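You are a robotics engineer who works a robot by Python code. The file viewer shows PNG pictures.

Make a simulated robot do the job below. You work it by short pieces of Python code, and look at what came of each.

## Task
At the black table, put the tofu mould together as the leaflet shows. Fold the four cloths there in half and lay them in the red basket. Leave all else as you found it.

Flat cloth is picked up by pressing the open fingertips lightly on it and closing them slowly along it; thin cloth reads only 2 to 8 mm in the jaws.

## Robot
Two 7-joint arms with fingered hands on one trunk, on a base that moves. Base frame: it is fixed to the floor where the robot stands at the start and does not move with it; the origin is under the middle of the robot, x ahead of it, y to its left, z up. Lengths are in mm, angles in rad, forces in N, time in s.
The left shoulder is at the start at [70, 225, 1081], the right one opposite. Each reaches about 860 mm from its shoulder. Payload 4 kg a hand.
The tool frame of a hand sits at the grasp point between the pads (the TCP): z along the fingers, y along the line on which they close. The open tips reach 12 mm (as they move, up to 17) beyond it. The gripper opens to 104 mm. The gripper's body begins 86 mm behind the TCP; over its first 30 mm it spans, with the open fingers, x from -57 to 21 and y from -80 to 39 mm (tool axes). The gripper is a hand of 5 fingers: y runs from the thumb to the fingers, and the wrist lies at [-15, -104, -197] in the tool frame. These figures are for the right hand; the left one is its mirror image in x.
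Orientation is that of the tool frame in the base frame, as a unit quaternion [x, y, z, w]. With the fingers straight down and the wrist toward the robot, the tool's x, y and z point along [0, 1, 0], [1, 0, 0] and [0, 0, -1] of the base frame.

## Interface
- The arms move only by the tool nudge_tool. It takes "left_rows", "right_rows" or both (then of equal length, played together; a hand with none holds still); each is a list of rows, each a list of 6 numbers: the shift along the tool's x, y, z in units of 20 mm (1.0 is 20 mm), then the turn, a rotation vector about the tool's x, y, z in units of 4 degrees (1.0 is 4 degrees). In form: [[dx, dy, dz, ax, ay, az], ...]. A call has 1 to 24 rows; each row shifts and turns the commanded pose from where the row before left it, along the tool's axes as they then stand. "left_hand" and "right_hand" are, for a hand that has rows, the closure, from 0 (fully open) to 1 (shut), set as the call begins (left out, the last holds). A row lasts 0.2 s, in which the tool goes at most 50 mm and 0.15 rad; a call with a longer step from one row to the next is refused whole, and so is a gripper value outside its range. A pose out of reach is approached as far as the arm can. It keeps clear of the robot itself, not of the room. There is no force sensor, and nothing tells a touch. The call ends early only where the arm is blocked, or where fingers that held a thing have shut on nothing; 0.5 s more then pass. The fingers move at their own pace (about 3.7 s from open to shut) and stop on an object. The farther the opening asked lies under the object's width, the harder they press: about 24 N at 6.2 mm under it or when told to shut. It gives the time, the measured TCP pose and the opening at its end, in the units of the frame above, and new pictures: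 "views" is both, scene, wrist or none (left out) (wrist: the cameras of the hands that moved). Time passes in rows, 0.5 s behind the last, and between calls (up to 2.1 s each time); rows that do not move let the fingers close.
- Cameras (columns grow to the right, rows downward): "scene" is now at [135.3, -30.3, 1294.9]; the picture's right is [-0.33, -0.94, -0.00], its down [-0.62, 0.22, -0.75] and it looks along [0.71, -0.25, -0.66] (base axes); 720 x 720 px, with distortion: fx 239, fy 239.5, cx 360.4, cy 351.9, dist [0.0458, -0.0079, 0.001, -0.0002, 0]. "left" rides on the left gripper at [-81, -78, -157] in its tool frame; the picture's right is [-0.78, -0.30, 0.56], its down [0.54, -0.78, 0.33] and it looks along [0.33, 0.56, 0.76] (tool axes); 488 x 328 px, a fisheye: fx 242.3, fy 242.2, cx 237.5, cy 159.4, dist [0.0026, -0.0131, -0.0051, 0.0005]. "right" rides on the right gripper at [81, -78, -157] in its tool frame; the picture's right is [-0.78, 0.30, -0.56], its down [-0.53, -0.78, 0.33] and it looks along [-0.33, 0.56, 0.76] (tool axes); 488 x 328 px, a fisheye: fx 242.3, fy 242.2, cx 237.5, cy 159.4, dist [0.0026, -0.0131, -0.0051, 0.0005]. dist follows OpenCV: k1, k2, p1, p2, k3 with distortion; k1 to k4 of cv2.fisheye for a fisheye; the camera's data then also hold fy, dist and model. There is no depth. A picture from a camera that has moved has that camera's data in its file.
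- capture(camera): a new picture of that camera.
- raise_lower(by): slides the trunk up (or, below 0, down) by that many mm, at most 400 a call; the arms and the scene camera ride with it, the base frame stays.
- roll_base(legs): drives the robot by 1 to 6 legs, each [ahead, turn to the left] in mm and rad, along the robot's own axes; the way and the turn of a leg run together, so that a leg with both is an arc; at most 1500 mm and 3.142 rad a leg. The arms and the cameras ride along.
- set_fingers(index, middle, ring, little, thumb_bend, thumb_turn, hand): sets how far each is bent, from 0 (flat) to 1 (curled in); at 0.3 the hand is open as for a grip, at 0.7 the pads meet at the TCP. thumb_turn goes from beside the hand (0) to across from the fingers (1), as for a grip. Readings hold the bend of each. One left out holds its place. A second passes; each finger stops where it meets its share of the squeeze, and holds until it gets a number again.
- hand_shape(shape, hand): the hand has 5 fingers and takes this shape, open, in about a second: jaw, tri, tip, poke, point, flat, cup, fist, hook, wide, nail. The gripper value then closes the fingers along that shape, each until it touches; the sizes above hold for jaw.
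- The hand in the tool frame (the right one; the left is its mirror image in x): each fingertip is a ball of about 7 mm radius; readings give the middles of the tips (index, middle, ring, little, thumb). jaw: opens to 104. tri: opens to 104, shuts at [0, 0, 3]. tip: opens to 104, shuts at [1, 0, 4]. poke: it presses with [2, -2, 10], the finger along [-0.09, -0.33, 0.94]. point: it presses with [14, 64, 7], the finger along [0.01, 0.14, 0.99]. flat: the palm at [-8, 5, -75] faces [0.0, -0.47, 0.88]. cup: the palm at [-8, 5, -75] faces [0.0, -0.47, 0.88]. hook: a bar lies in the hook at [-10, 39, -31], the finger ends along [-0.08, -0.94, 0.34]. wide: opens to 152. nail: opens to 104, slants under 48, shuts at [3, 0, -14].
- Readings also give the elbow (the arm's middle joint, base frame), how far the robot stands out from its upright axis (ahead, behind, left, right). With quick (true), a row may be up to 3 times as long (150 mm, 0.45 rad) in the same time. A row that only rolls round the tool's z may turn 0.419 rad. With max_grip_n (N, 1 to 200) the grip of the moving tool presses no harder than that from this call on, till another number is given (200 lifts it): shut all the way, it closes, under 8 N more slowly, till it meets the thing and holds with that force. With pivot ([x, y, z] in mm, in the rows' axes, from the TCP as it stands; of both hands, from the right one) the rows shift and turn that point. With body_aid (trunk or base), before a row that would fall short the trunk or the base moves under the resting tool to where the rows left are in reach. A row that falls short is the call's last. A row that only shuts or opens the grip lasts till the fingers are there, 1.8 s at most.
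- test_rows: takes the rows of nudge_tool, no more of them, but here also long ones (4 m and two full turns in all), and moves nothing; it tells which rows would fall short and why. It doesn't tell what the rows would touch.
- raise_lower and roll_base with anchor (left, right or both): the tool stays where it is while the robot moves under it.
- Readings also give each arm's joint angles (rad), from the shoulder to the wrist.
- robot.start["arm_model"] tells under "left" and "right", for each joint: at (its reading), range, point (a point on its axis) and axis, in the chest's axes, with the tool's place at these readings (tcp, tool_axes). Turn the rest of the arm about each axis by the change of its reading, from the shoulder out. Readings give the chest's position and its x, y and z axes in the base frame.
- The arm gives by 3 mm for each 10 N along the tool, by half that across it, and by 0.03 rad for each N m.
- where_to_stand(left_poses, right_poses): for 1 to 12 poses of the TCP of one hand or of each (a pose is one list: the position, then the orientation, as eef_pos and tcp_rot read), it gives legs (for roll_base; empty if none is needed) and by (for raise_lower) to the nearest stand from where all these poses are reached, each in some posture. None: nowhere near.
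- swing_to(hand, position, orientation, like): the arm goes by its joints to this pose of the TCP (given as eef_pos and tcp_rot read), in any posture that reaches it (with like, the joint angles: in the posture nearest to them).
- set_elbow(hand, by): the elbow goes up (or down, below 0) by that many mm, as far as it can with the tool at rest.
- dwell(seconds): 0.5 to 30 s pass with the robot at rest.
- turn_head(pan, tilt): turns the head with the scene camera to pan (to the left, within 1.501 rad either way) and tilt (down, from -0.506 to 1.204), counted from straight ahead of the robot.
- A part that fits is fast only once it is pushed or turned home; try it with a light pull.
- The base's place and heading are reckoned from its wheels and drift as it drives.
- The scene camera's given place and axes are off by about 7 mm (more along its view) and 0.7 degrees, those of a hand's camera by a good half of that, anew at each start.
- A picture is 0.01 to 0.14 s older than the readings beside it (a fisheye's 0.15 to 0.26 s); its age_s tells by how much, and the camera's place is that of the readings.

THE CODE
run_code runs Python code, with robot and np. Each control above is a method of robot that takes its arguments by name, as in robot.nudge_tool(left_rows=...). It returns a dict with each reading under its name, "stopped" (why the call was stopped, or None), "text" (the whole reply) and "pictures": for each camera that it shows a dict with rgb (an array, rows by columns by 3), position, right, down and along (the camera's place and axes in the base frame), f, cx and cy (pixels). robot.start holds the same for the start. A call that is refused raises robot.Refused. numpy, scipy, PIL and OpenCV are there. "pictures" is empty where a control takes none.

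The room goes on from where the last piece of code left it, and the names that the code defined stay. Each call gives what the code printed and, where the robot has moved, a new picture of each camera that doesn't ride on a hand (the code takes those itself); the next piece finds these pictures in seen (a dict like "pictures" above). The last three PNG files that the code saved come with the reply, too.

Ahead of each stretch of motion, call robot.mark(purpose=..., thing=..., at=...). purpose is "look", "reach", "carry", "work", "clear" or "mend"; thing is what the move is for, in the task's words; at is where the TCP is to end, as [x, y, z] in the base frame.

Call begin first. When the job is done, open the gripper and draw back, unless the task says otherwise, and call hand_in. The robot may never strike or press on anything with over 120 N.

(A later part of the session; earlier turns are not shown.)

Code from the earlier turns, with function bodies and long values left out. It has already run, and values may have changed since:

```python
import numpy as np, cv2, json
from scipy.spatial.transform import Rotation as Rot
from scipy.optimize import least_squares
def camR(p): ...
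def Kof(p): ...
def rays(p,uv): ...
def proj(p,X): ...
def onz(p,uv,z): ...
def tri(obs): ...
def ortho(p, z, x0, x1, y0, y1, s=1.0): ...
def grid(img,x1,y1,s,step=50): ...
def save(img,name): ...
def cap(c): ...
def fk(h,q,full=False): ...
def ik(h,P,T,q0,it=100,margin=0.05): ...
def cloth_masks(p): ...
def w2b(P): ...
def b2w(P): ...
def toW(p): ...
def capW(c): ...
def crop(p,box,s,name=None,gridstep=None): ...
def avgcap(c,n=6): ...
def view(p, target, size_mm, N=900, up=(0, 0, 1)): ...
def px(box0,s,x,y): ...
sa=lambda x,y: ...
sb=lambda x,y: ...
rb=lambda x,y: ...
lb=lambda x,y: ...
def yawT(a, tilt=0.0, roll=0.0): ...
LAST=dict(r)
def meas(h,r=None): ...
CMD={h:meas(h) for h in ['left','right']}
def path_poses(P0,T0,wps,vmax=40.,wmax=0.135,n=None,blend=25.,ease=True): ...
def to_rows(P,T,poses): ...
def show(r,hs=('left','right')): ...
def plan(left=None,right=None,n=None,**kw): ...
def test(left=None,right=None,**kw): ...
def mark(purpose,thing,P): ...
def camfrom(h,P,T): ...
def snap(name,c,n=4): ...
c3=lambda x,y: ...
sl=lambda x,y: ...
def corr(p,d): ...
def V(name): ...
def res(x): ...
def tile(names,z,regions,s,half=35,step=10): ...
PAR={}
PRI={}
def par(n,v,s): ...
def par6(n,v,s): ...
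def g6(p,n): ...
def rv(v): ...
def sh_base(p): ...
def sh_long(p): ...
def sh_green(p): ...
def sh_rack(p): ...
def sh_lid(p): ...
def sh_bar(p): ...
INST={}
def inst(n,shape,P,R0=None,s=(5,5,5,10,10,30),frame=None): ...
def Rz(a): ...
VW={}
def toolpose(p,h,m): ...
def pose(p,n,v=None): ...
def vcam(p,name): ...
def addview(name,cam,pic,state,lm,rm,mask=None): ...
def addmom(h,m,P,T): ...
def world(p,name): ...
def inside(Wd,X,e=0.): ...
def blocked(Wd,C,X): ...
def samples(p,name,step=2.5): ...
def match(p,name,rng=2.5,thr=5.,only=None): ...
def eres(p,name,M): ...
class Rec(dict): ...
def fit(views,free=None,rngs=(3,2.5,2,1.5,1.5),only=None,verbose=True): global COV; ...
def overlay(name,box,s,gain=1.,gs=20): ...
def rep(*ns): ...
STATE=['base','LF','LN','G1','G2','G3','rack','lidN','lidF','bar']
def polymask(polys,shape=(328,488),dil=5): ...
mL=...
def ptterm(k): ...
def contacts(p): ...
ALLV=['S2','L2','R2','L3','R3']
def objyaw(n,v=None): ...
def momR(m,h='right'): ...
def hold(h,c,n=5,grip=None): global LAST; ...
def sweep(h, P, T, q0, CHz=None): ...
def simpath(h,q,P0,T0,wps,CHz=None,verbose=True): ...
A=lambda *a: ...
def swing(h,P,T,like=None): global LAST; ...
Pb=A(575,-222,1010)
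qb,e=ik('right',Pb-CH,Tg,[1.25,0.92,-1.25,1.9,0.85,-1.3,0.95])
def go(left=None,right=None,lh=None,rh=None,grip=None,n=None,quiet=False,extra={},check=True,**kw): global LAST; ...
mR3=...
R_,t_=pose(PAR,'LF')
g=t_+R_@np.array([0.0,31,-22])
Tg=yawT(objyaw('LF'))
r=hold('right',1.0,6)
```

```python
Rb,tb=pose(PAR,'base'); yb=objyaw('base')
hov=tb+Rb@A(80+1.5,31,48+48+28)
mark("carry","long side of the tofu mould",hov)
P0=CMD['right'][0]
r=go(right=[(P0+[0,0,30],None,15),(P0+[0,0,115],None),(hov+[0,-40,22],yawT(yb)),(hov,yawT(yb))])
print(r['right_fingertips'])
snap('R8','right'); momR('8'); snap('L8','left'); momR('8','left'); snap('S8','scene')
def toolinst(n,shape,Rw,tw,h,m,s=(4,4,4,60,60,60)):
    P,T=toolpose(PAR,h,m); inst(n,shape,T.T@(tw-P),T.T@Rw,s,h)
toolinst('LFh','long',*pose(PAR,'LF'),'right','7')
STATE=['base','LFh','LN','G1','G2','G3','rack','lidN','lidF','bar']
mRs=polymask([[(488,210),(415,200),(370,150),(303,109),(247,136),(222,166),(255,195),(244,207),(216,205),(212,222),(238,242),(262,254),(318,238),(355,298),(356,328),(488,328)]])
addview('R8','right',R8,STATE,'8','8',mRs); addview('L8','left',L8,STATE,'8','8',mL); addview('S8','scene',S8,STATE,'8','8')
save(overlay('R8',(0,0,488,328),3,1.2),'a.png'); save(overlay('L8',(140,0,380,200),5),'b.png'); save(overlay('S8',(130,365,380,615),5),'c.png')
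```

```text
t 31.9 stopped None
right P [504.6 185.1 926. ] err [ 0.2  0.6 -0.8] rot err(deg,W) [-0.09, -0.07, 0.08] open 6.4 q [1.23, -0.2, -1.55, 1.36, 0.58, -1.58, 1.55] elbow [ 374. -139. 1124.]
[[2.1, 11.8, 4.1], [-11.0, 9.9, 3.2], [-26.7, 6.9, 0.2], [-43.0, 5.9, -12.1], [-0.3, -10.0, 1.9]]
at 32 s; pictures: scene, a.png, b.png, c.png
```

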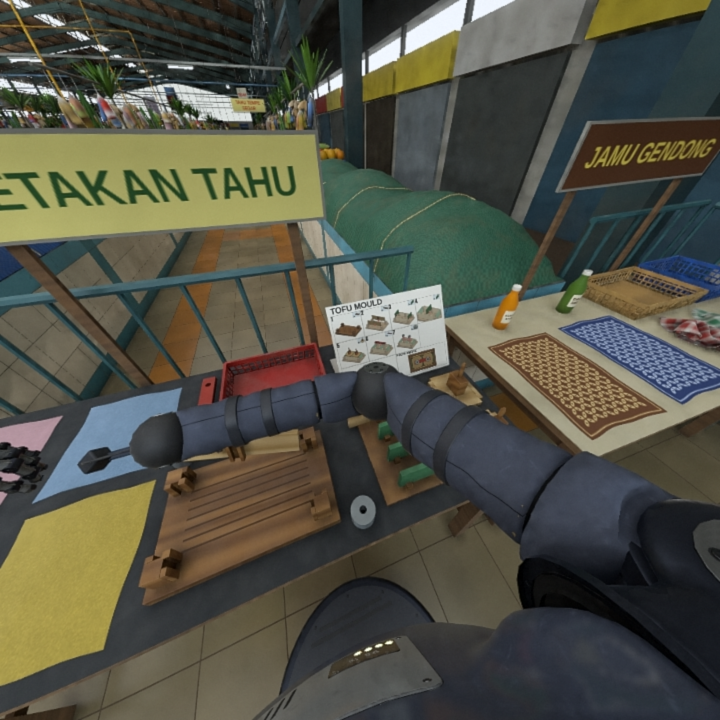

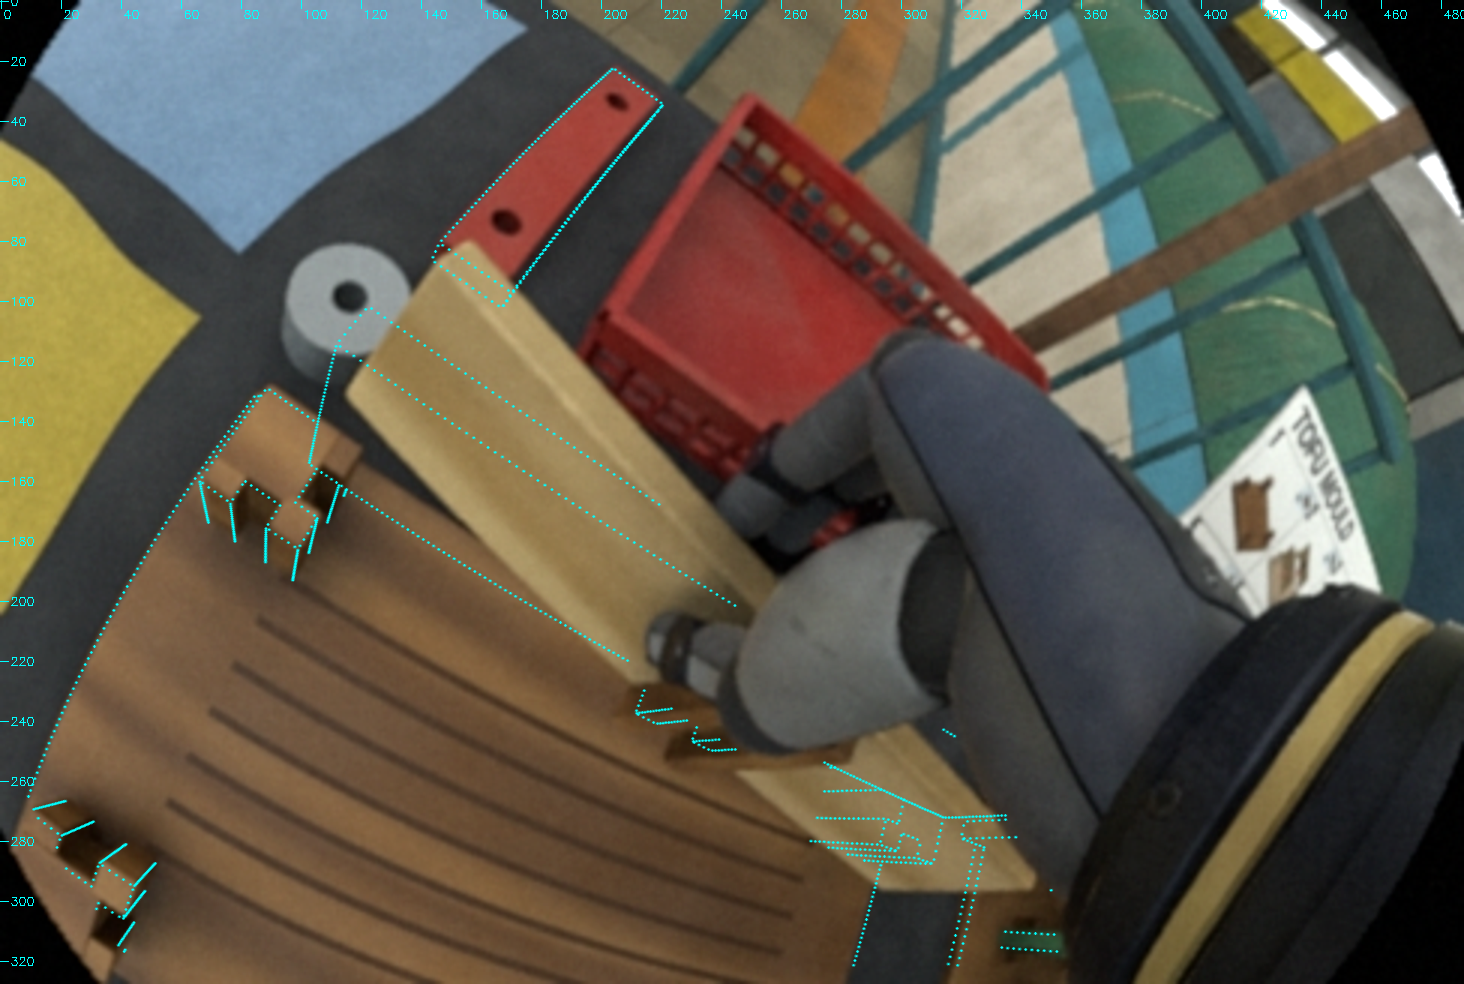

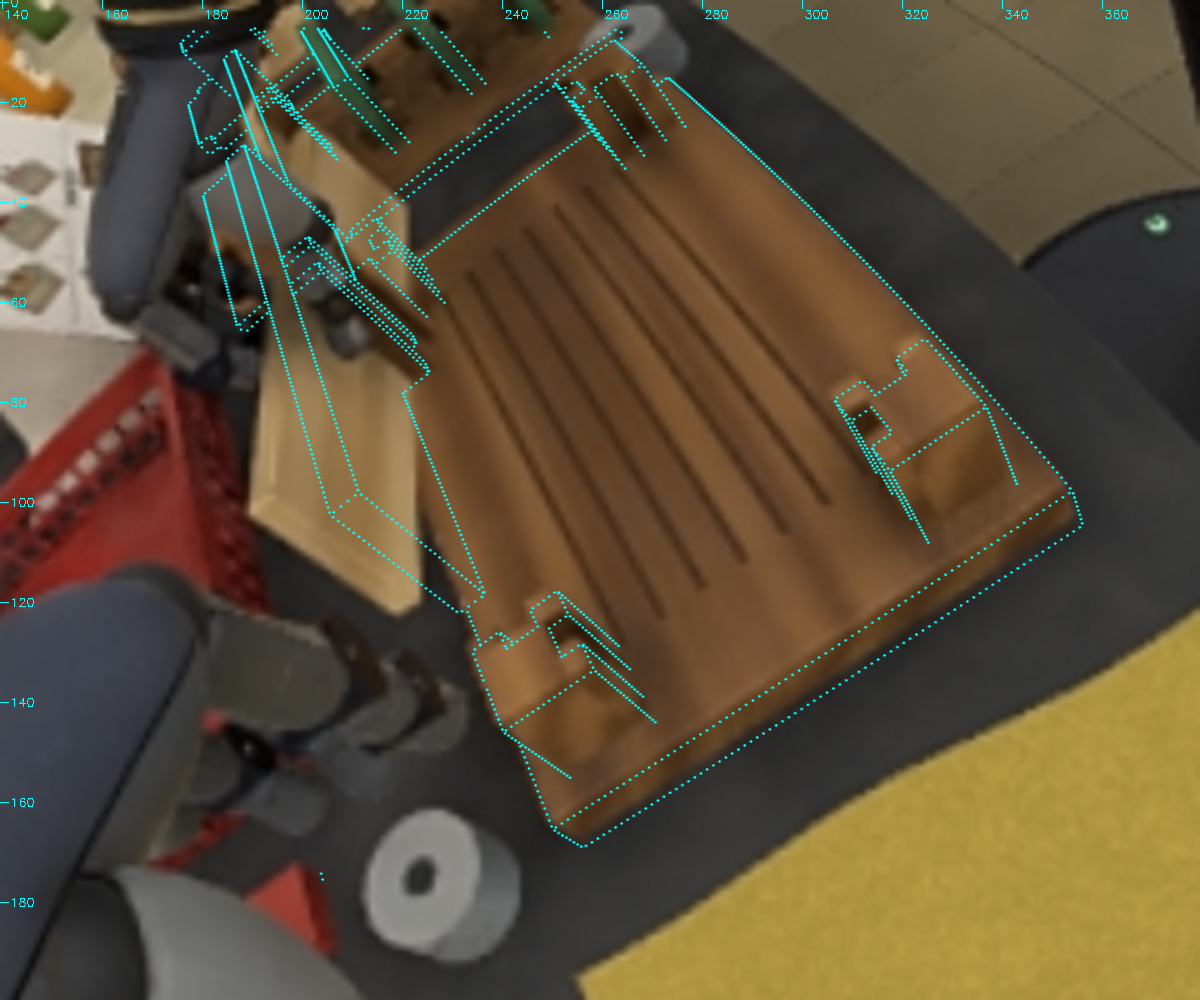

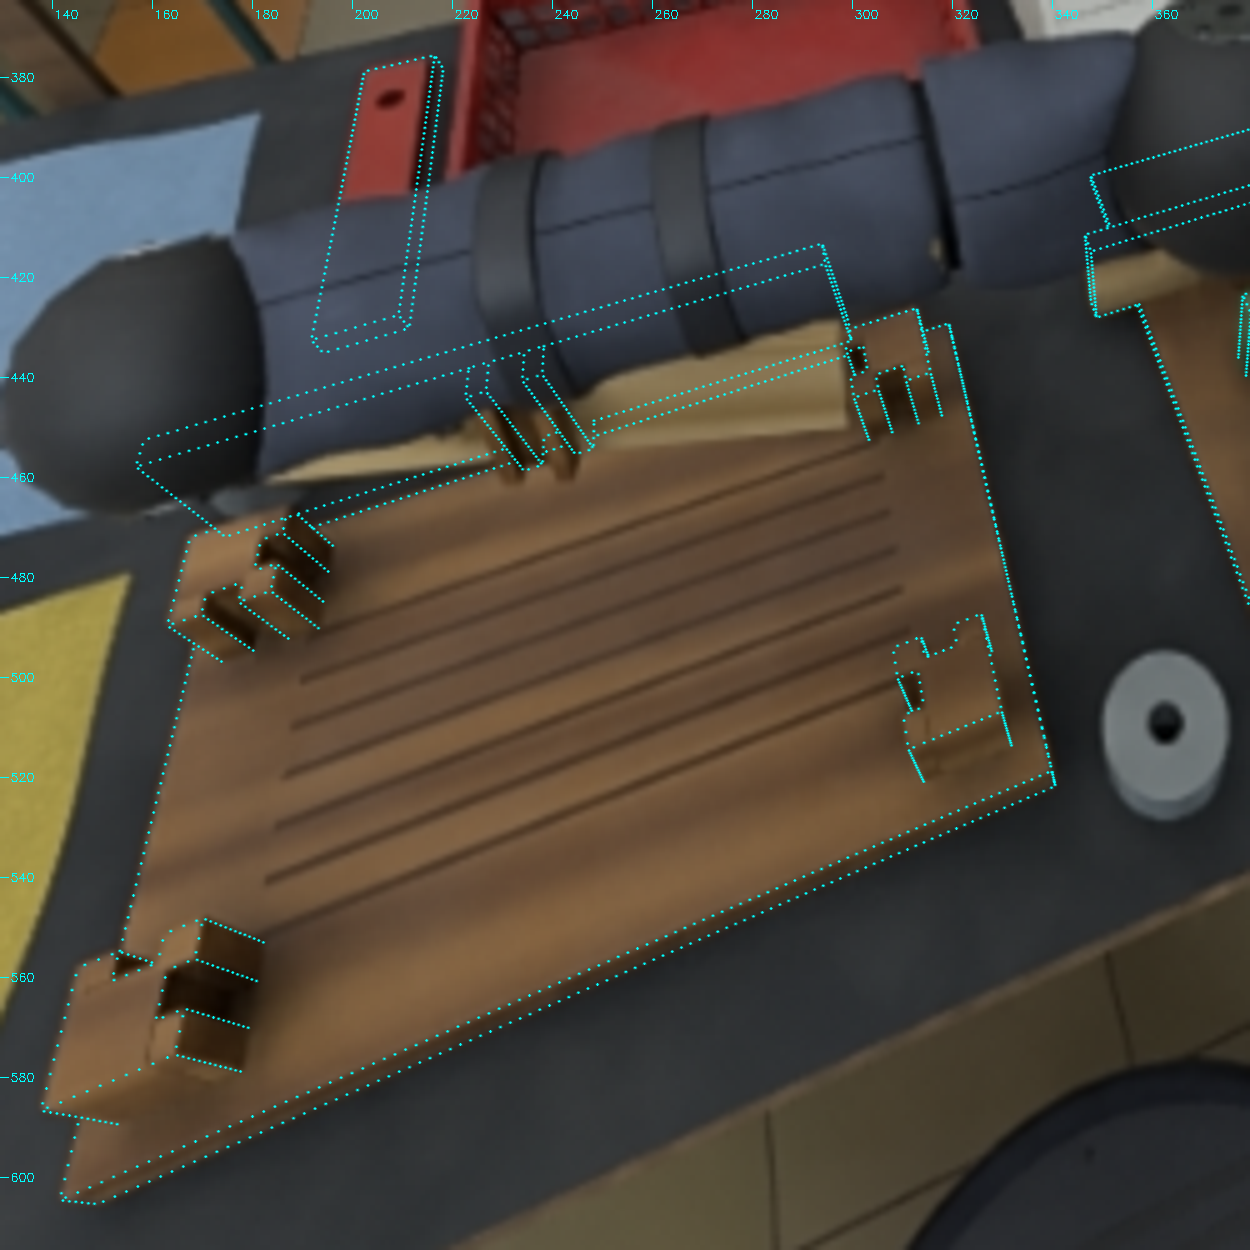

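```python
def initpose(n,obs):
    ks=[n+'.'+k for k in 'xyzabc']
    def f(x):
        p=dict(PAR); p.update(zip(ks,x)); out=[]
        for vn,L,uv in obs:
            R,t=pose(p,n,VW[vn]); out+=list(proj(vcam(p,vn),R@np.array(L,float)+t)[0]-uv)
        return np.array(out)
    s=least_squares(f,g6(PAR,n),loss='soft_l1',x_scale=[1,1,1,10,10,10])
    for k,v in zip(ks,s.x): PAR[k]=v; PRI[k]=(v,PRI[k][1])
    print(s.x,np.round(s.fun,1))
t,L,H=5.8,137.1,69.3
l8=lambda x,y: px((140,0),5,x,y)
initpose('LFh',[('R8',(t,L,0),c3(470,240)),('R8',(-t,L,0),c3(443,252)),('R8',(-t,L,-H),c3(346,396)),('R8',(-t,-L,-H),c3(880,891)),
 ('L8',(t,L,0),l8(250,512)),('L8',(-t,L,0),l8(272,493)),('L8',(-t,L,-H),l8(421,603)),('L8',(t,L,-H),l8(398,617)),('L8',(-t,-L,-H),l8(409,205)),('S8',(-t,-L,-H),px((130,365),5,846,429))])
def armmask(name,r,hs=('left','right'),base=None):
    c=vcam(PAR,name); H_,W_=c['rgb'].shape[:2]; m=np.zeros((H_,W_),np.uint8) if base is None else base.copy()
    ch=b2w(r['chest position'])
    for h in hs:
        if h==VW[name]['cam']: continue
        _,_,pts,_=fk(h,r[h+'_joint angles'],True); pts=pts+ch; P,T=meas(h,r); sx=1 if h=='right' else -1
        tl=lambda v: P+T@(np.array(v,float)*[sx,1,1])
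        segs=[(pts[1],pts[3],62),(pts[3],pts[5],52),(pts[5],tl([-15,-50,-125]),45),(tl([-15,-50,-125]),tl([-15,15,-75]),42),(tl([-5,-45,-90]),tl([0,-35,-50]),24),(tl([10,-95,-170]),tl([81,-78,-157]),24)]
        ft=np.array(r[h+'_fingertips'])
        segs+=[(tl([0,-35,-50]),P+T@ft[4],12)]+[(P+T@(f*[1,0,0]+[0,28,-60]),P+T@f,12) for f in ft[:4]]
        for a,b,rad in segs:
            for s_ in np.linspace(0,1,14):
                X=a+(b-a)*s_; d=X-c['position']; D=np.linalg.norm(d)
                if d@c['along']<0.25*D or D<rad*1.2: continue
                e1=np.cross(d,[0.3,0.5,0.8]); e1/=np.linalg.norm(e1); e2=np.cross(d/D,e1); an=np.linspace(0,6.28,14)[:,None]
                cv2.fillConvexPoly(m,np.clip(proj(c,X+rad*(np.cos(an)*e1+np.sin(an)*e2)),-3000,3000).round().astype(np.int32),1)
    return m
VW['L8']['mask']=armmask('L8',LAST,base=mL); VW['S8']['mask']=armmask('S8',LAST)
ALLV+=['R8','L8','S8']; fit(ALLV,rngs=(2.5,2,1.5,1.5)); rep('LL','be','pt','sw','LFh','base','cal_right','cal_left','n_right_8')
def rel(n,vn,ref='base',pts=None):
    R,t=pose(PAR,n,VW[vn]); Rb,tb=pose(PAR,ref,VW[vn]); Rr=Rb.T@R; tr=Rb.T@(t-tb)
    print(n,'in',ref,tr,'rot deg',np.round(np.degrees(Rot.from_matrix(Rr).as_rotvec()),2).tolist())
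    if pts is not None: print(np.array(pts,float)@Rr.T+tr)
LP=[(0,137,-69.5),(0,-137,-69.5)]
rel('LFh','R8',pts=LP)
save(overlay('R8',(0,0,488,328),3,1.2),'a.png'); save(overlay('L8',(140,0,380,200),5),'b.png')
```

```text
[-36.4  -6.4 -20.2  75.9 126.6 191.2] [ 1.7 -1.1 -1.   2.8 -0.8 -0.1  0.9  0.3 -0.7  0.1 -0.1  0.1  0.1  0.1 -0.3  0.5  0.9  1.4  1.  -0.1]
{'S2': (1331, 0.14), 'L2': (783, 0.16), 'R2': (1368, 0.16), 'L3': (909, 0.21), 'R3': (753, 0.19), 'R4': (769, 0.17), 'R5': (987, 0.17), 'R6': (642, 0.2), 'R8': (892, 0.19), 'L8': (624, 0.22), 'S8': (537, 0.15)}
LL=273.92(0.39) be=138.77(0.24) pt=11.66(0.09) sw=14.37(0.16) 
 LFh [-35.4  -6.8 -19.1  70.6 118.5 192.6] +- [0.7 0.8 1.2 5.6 2.5 2.1] 
 base [422.1 154.1 802.7   0.2   0.   -0.2] +- [0.6 0.6 1.2 0.6 0.7 1.1] 
 cal_right [ 1.8  2.1  3.1 -5.4  1.8  0.9] +- [0.9 0.8 1.  1.3 1.2 1.1] 
 cal_left [ 1.4  3.3 -5.2 -5.3  1.2 -0.6] +- [1.  0.9 1.1 1.2 1.4 1.3] 
 n_right_8 [-0.5  0.1  0.1 -1.   0.9  0.4] +- [0.4 0.4 0.4 1.1 1.1 0.9] 
LFh in base [ 75.   -3.4 142.5] rot deg [6.73, 4.0, -11.28]
[[  98.3  138.6   88.7]
 [  43.7 -128.2   58.7]]
at 32 s; pictures: a.png, b.png
```

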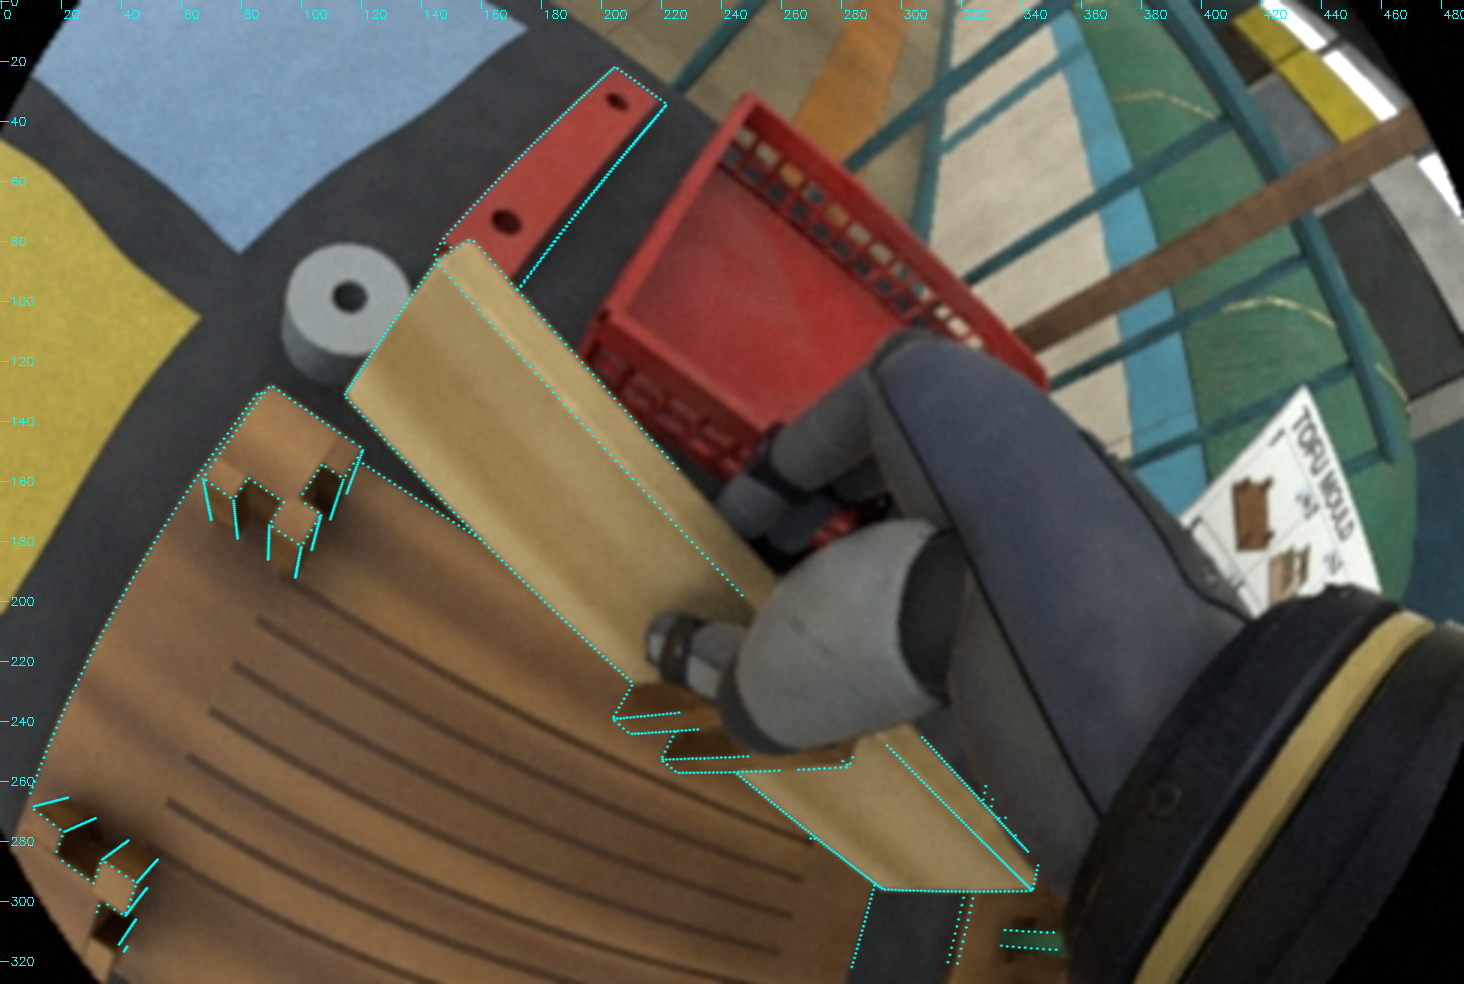

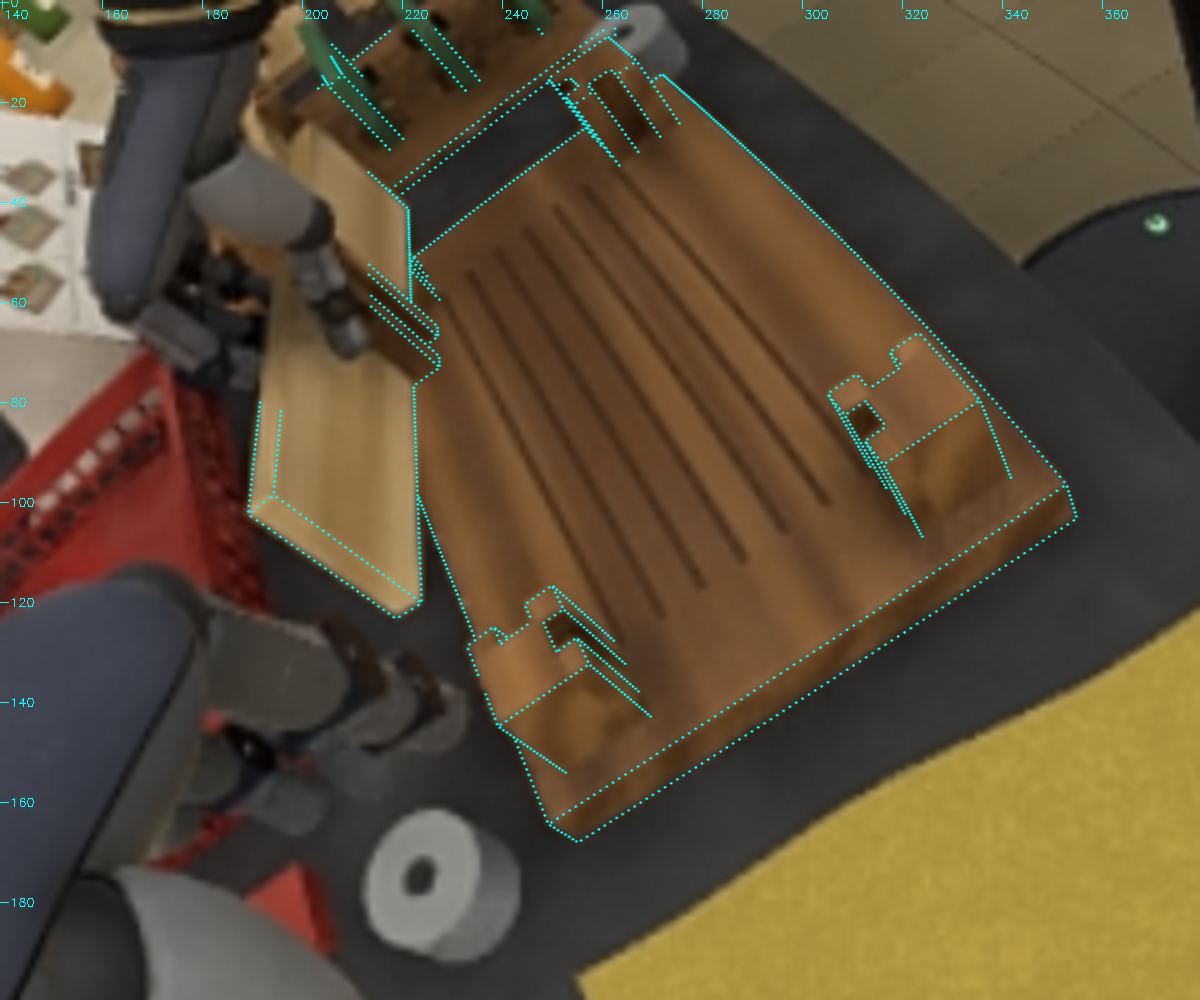

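```python
def aim(n,vn,tl,Rl=np.eye(3),ref='base',h='right'):
    # tool command that brings held part n to pose (Rl,tl) in ref
    R,t=pose(PAR,n,VW[vn]); Rb,tb=pose(PAR,ref,VW[vn]); D=Rb@Rl@R.T; P,T=CMD[h]
    return D@(P-t)+tb+Rb@np.array(tl,float), D@T
MI=[8]
def look(held=None,cams=('right','left','scene'),masks=None,free=None,rngs=(4,3,2,1.5),h='right',state=None):
    # new pictures of all cameras; the held part gets a fresh in-hand pose
    MI[0]+=1; m=str(MI[0]); momR(m); momR(m,'left'); st=list(state or STATE); nn=None
    if held:
        nn=held+'_'+m; sh,R0,fr=INST[held]; INST[nn]=(sh,R0,fr); par6(nn,g6(PAR,held),(4,4,4,60,60,60)); st=[nn if s==held else s for s in st]
    vs=[]
    for c in cams:
        nm=c[0].upper()+m; p=snap(nm,c); addview(nm,c,p,st,m,m); VW[nm]['mask']=armmask(nm,LAST,base=(masks or {}).get(c,{'left':mL,'right':mRs,'scene':None}[c])); vs.append(nm)
    fr=['n_right_'+m,'n_left_'+m,'n_S'+m]+([nn] if nn else [])+list(free or [])
    fit(vs,free=fr,rngs=rngs)
    if held:
        print('in-hand change',g6(PAR,nn)-g6(PAR,held),'+-',np.array([COV.get(nn+'.'+k,0) for k in 'xyzabc']))
        for k in 'xyzabc': PAR[held+'.'+k]=PAR[nn+'.'+k]
        # keep the earlier views tied to their own copy
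    return m,nn
# freeze the first in-hand pose under its own name
INST['LFh_8']=INST['LFh']; par6('LFh_8',g6(PAR,'LFh'),(4,4,4,60,60,60))
for v in ['R8','L8','S8']: VW[v]['state']=[('LFh_8' if s=='LFh' else s) for s in VW[v]['state']]
P,T=aim('LFh_8','R8',(80,0,48+69.5+8)); print(P,np.degrees(Rot.from_matrix(T@yawT(0).T).as_rotvec()))
mark("carry","long side of the tofu mould",P)
r=go(right=[(P,T)],wmax=0.06)
print(r['right_fingertips'])
m,nn=look('LFh'); rel(nn,'R'+m,pts=LP)
save(overlay('R'+m,(0,0,488,328),3,1.2),'a.png'); save(overlay('L'+m,(140,0,380,200),5),'b.png')
```

```text
[504.1 186.3 906.1] [-6.8 -4.  10.8]
t 33.4 stopped None
right P [503.8 186.9 905.2] err [-0.3  0.6 -0.9] rot err(deg,W) [0.02, 0.1, 0.08] open 6.4 q [1.22, -0.21, -1.62, 1.35, 0.52, -1.51, 1.39] elbow [ 371. -136. 1120.]
[[2.1, 11.8, 4.1], [-11.0, 9.9, 3.2], [-27.8, 7.6, -0.5], [-43.0, 5.9, -12.1], [-1.6, -10.7, 2.6]]
{'R9': (883, 0.2), 'L9': (533, 0.21), 'S9': (441, 0.14)}
in-hand change [ -0.3   1.   -0.1  -9.1  -3.2 -40.9] +- [0.2 0.2 0.3 4.1 2.9 1.7]
LFh_9 in base [ 81.5   0.9 126.1] rot deg [0.06, -0.27, 2.14]
[[  76.7  137.9   56.7]
 [  86.9 -135.9   56.4]]
at 33 s; pictures: scene, a.png, b.png
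```

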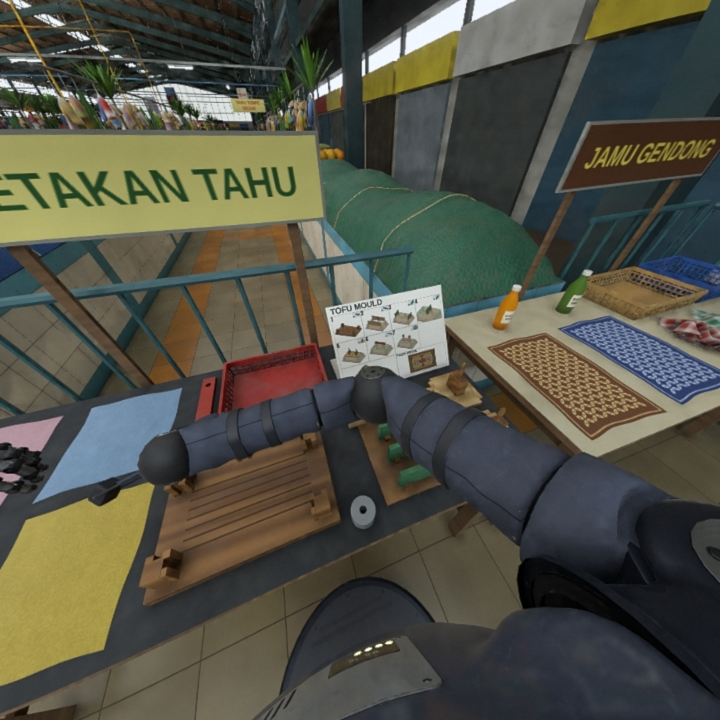

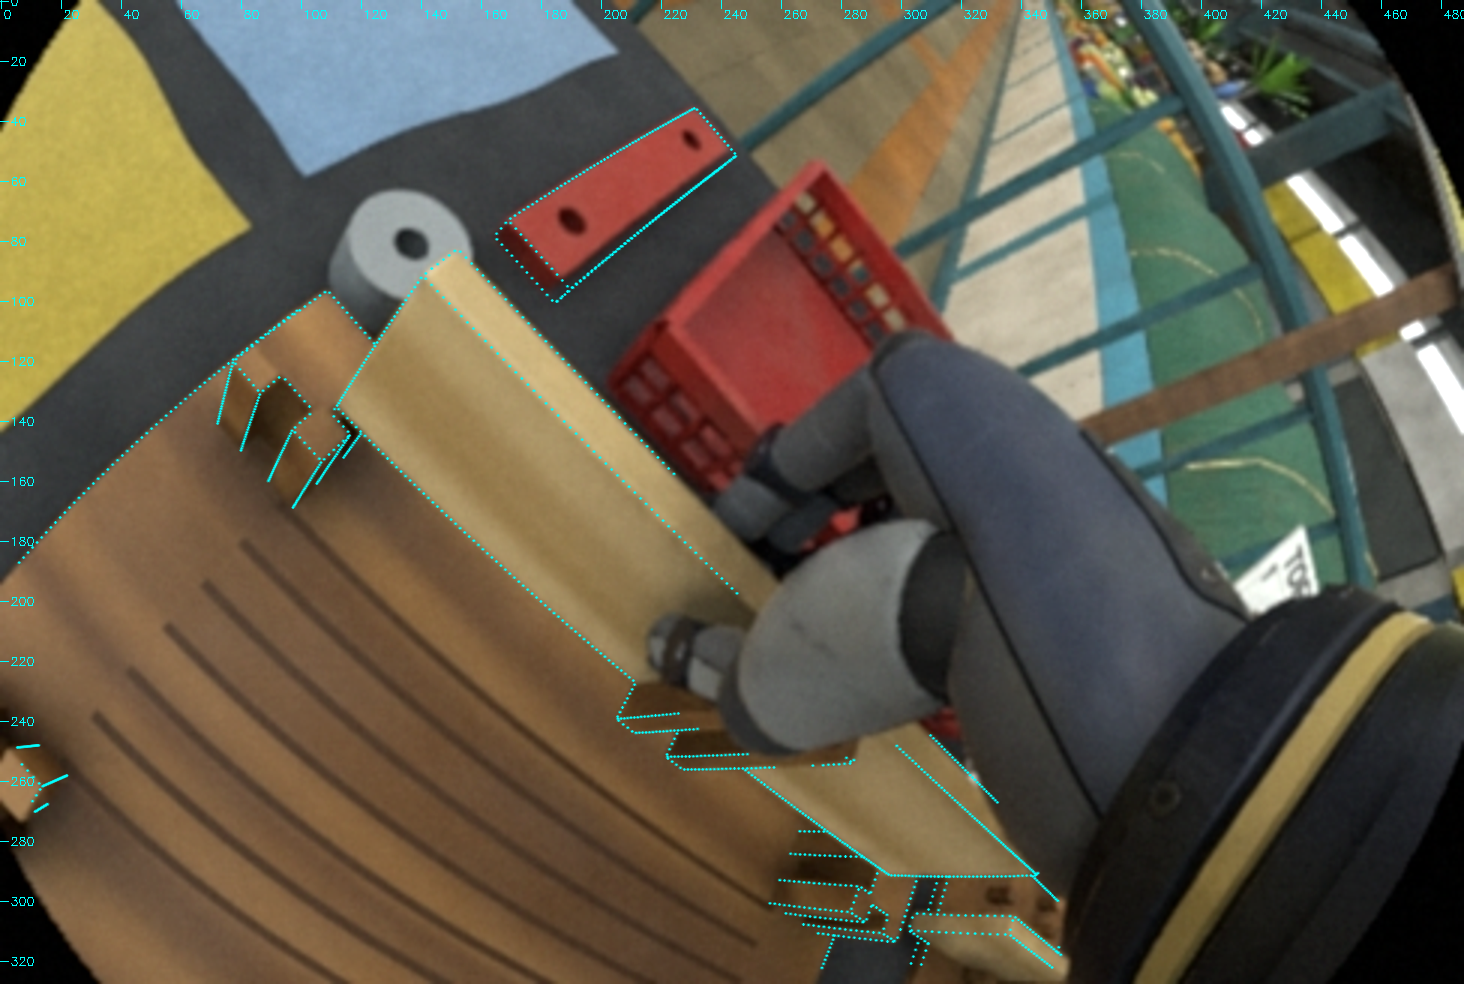

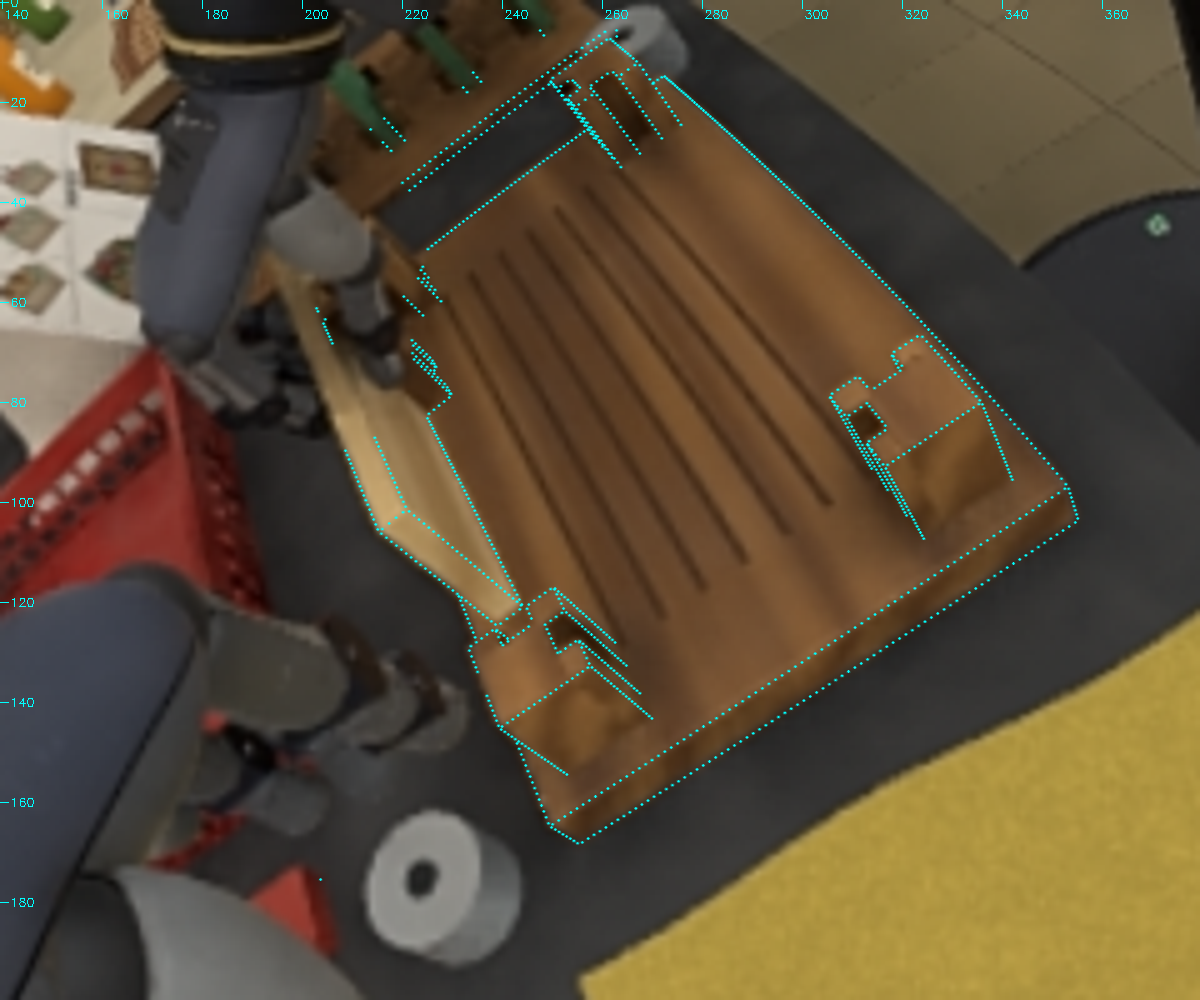

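```python
P,T=aim(nn,'R'+m,(80,0,48+69.5+2.5))
mark("carry","long side of the tofu mould",P)
r=go(right=[(P,T)],n=2)
print(r['right_fingertips'])
m,nn=look('LFh'); rel(nn,'R'+m,pts=LP)
save(overlay('R'+m,(60,60,360,328),4.5,1.2),'a.png')
```

```text
t 34.2 stopped None
right P [504.2 186.  898.7] err [ 0.5  0.6 -1.3] rot err(deg,W) [-0.23, -0.02, 0.18] open 6.1 q [1.21, -0.22, -1.63, 1.32, 0.51, -1.52, 1.41] elbow [ 368. -131. 1116.]
[[2.1, 11.8, 4.1], [-9.9, 10.0, 4.3], [-27.8, 7.6, -0.5], [-44.1, 5.7, -12.1], [-1.6, -10.7, 2.6]]
{'R10': (874, 0.25), 'L10': (513, 0.21), 'S10': (432, 0.14)}
in-hand change [-0.5 -0.3  0.2 -2.3 15.4 -5.5] +- [0.1 0.2 0.3 4.2 2.9 1.7]
LFh_10 in base [ 81.   -0.2 119.7] rot deg [0.68, -0.26, 0.76]
[[  79.5  137.6   51.8]
 [  83.1 -136.4   48.6]]
at 34 s; pictures: scene, a.png
```

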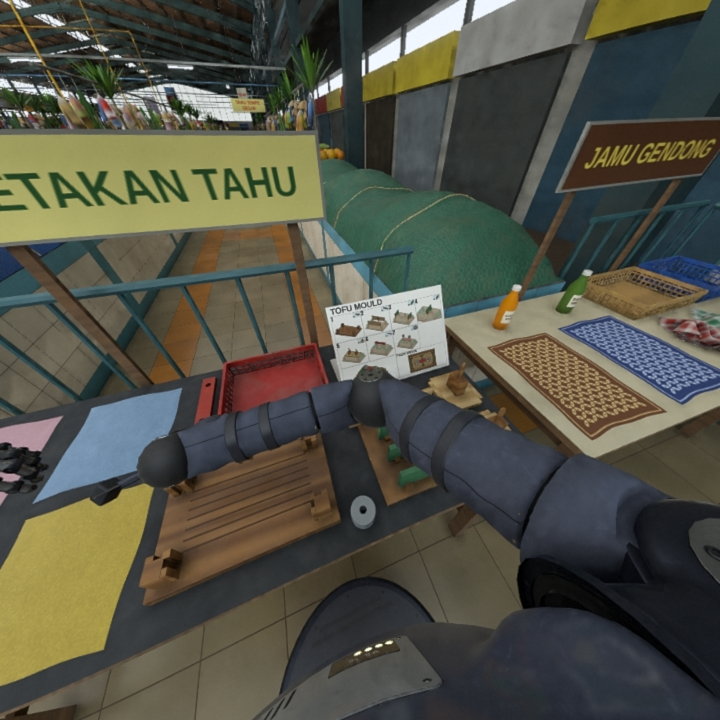

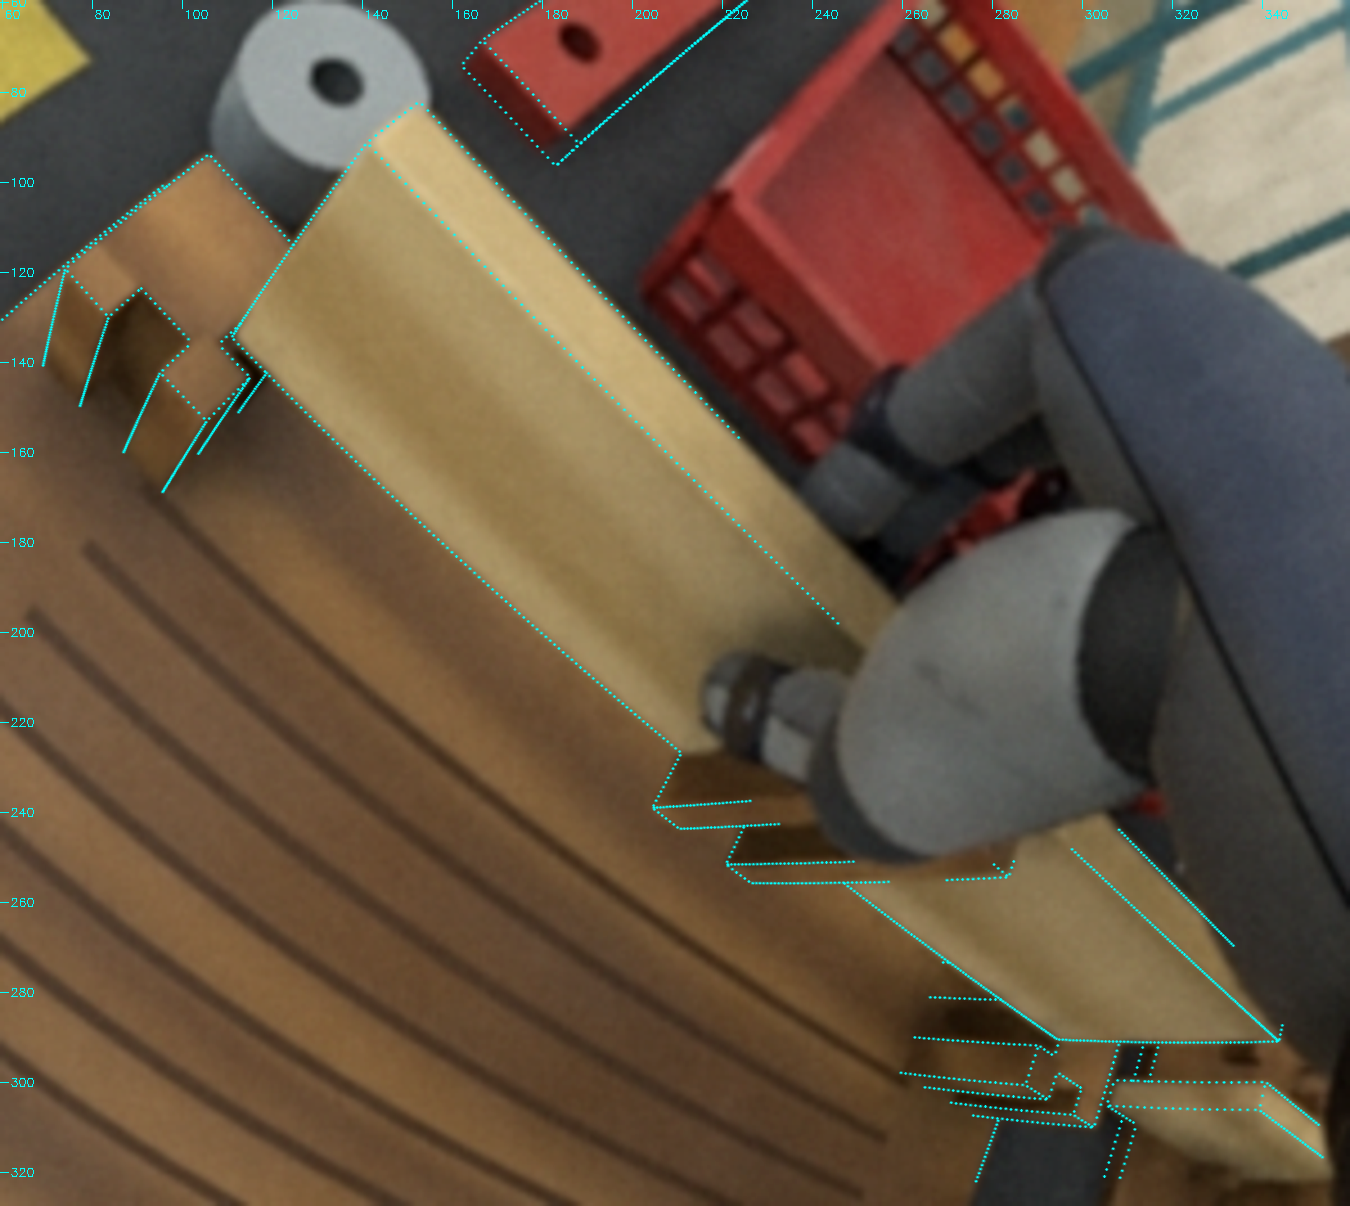

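```python
Rl=rv([np.radians(0.3),0,0])
P1,T1=aim(nn,'R'+m,(80,0,48+69.5+3),Rl); P2,T2=aim(nn,'R'+m,(80,0,48+69.5-7),Rl)
mark("carry","long side of the tofu mould",P2)
r=go(right=[(P1,T1,1.0),(P2,T2,3.5)],ease=False,blend=0)
print(r['right_fingertips'])
m,nn=look('LFh'); rel(nn,'R'+m,pts=LP)
save(overlay('R'+m,(60,60,360,328),4.5,1.2),'a.png')
```

```text
t 35.5 stopped None
right P [503.7 185.7 890.2] err [ 0.6  0.3 -0.4] rot err(deg,W) [-0.3, -0.14, 0.03] open 6.4 q [1.19, -0.23, -1.63, 1.3, 0.5, -1.52, 1.42] elbow [ 366. -128. 1112.]
[[2.1, 11.8, 4.1], [-10.4, 9.9, 3.5], [-28.1, 8.6, 0.6], [-42.6, 5.2, -11.0], [-2.1, -10.5, 1.8]]
{'R11': (857, 0.18), 'L11': (498, 0.22), 'S11': (418, 0.15)}
in-hand change [ -0.6   0.2   1.3  -9.3  19.4 -11.6] +- [0.1 0.2 0.3 4.1 3.2 1.9]
LFh_11 in base [ 79.7  -1.5 110.1] rot deg [1.18, -0.43, 0.5]
[[  79.   136.9   43.4]
 [  81.4 -137.    37.8]]
at 35 s; pictures: scene, a.png
```

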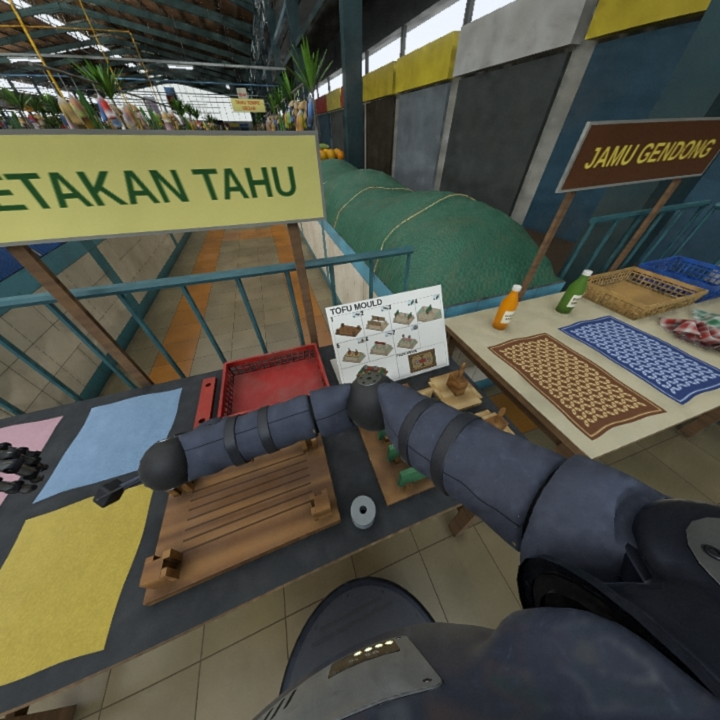

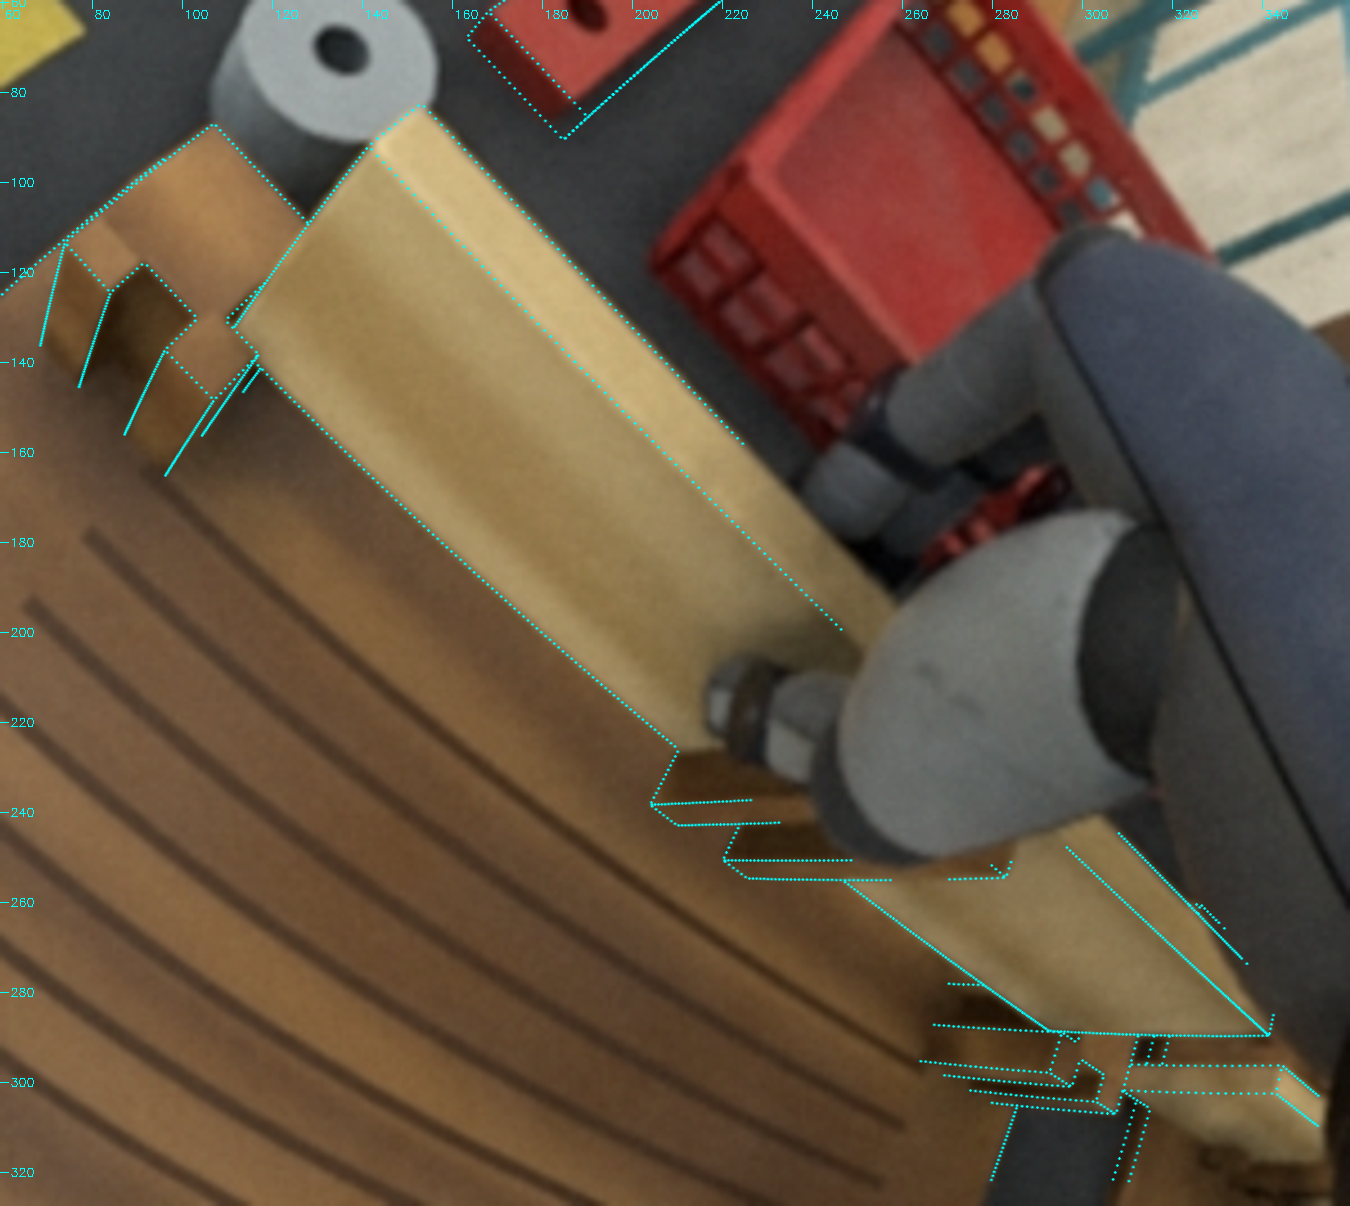

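```python
P2,T2=aim(nn,'R'+m,(80,0,69.5-1.0),rv([np.radians(-0.3),0,0]))
mark("carry","long side of the tofu mould",P2)
r=go(right=[(P2,T2,10)])
print(r['right_fingertips'])
m,nn=look('LFh'); rel(nn,'R'+m,pts=LP)
save(overlay('R'+m,(0,0,488,328),3,1.2),'a.png')
```

```text
t 37.1 stopped None
right P [503.8 186.4 849.3] err [0.2 0.1 1.1] rot err(deg,W) [0.02, 0.04, 0.04] open 6.1 q [1.09, -0.26, -1.63, 1.19, 0.41, -1.48, 1.38] elbow [ 349. -118. 1084.]
[[2.1, 10.0, 4.2], [-12.3, 8.3, 2.8], [-27.7, 7.6, 1.6], [-42.8, 6.1, -14.0], [-2.1, -10.5, 1.8]]
{'R12': (806, 0.18), 'L12': (503, 0.23), 'S12': (464, 0.13)}
in-hand change [ -0.9  -0.9  -0.4 -10.4  -1.2   2.7] +- [0.2 0.2 0.3 4.6 3.3 2.3]
LFh_12 in base [79.3 -1.  70.2] rot deg [0.03, -0.43, -0.15]
[[  80.2  136.1    0.7]
 [  79.5 -137.9    0.6]]
at 37 s; pictures: scene, a.png
```

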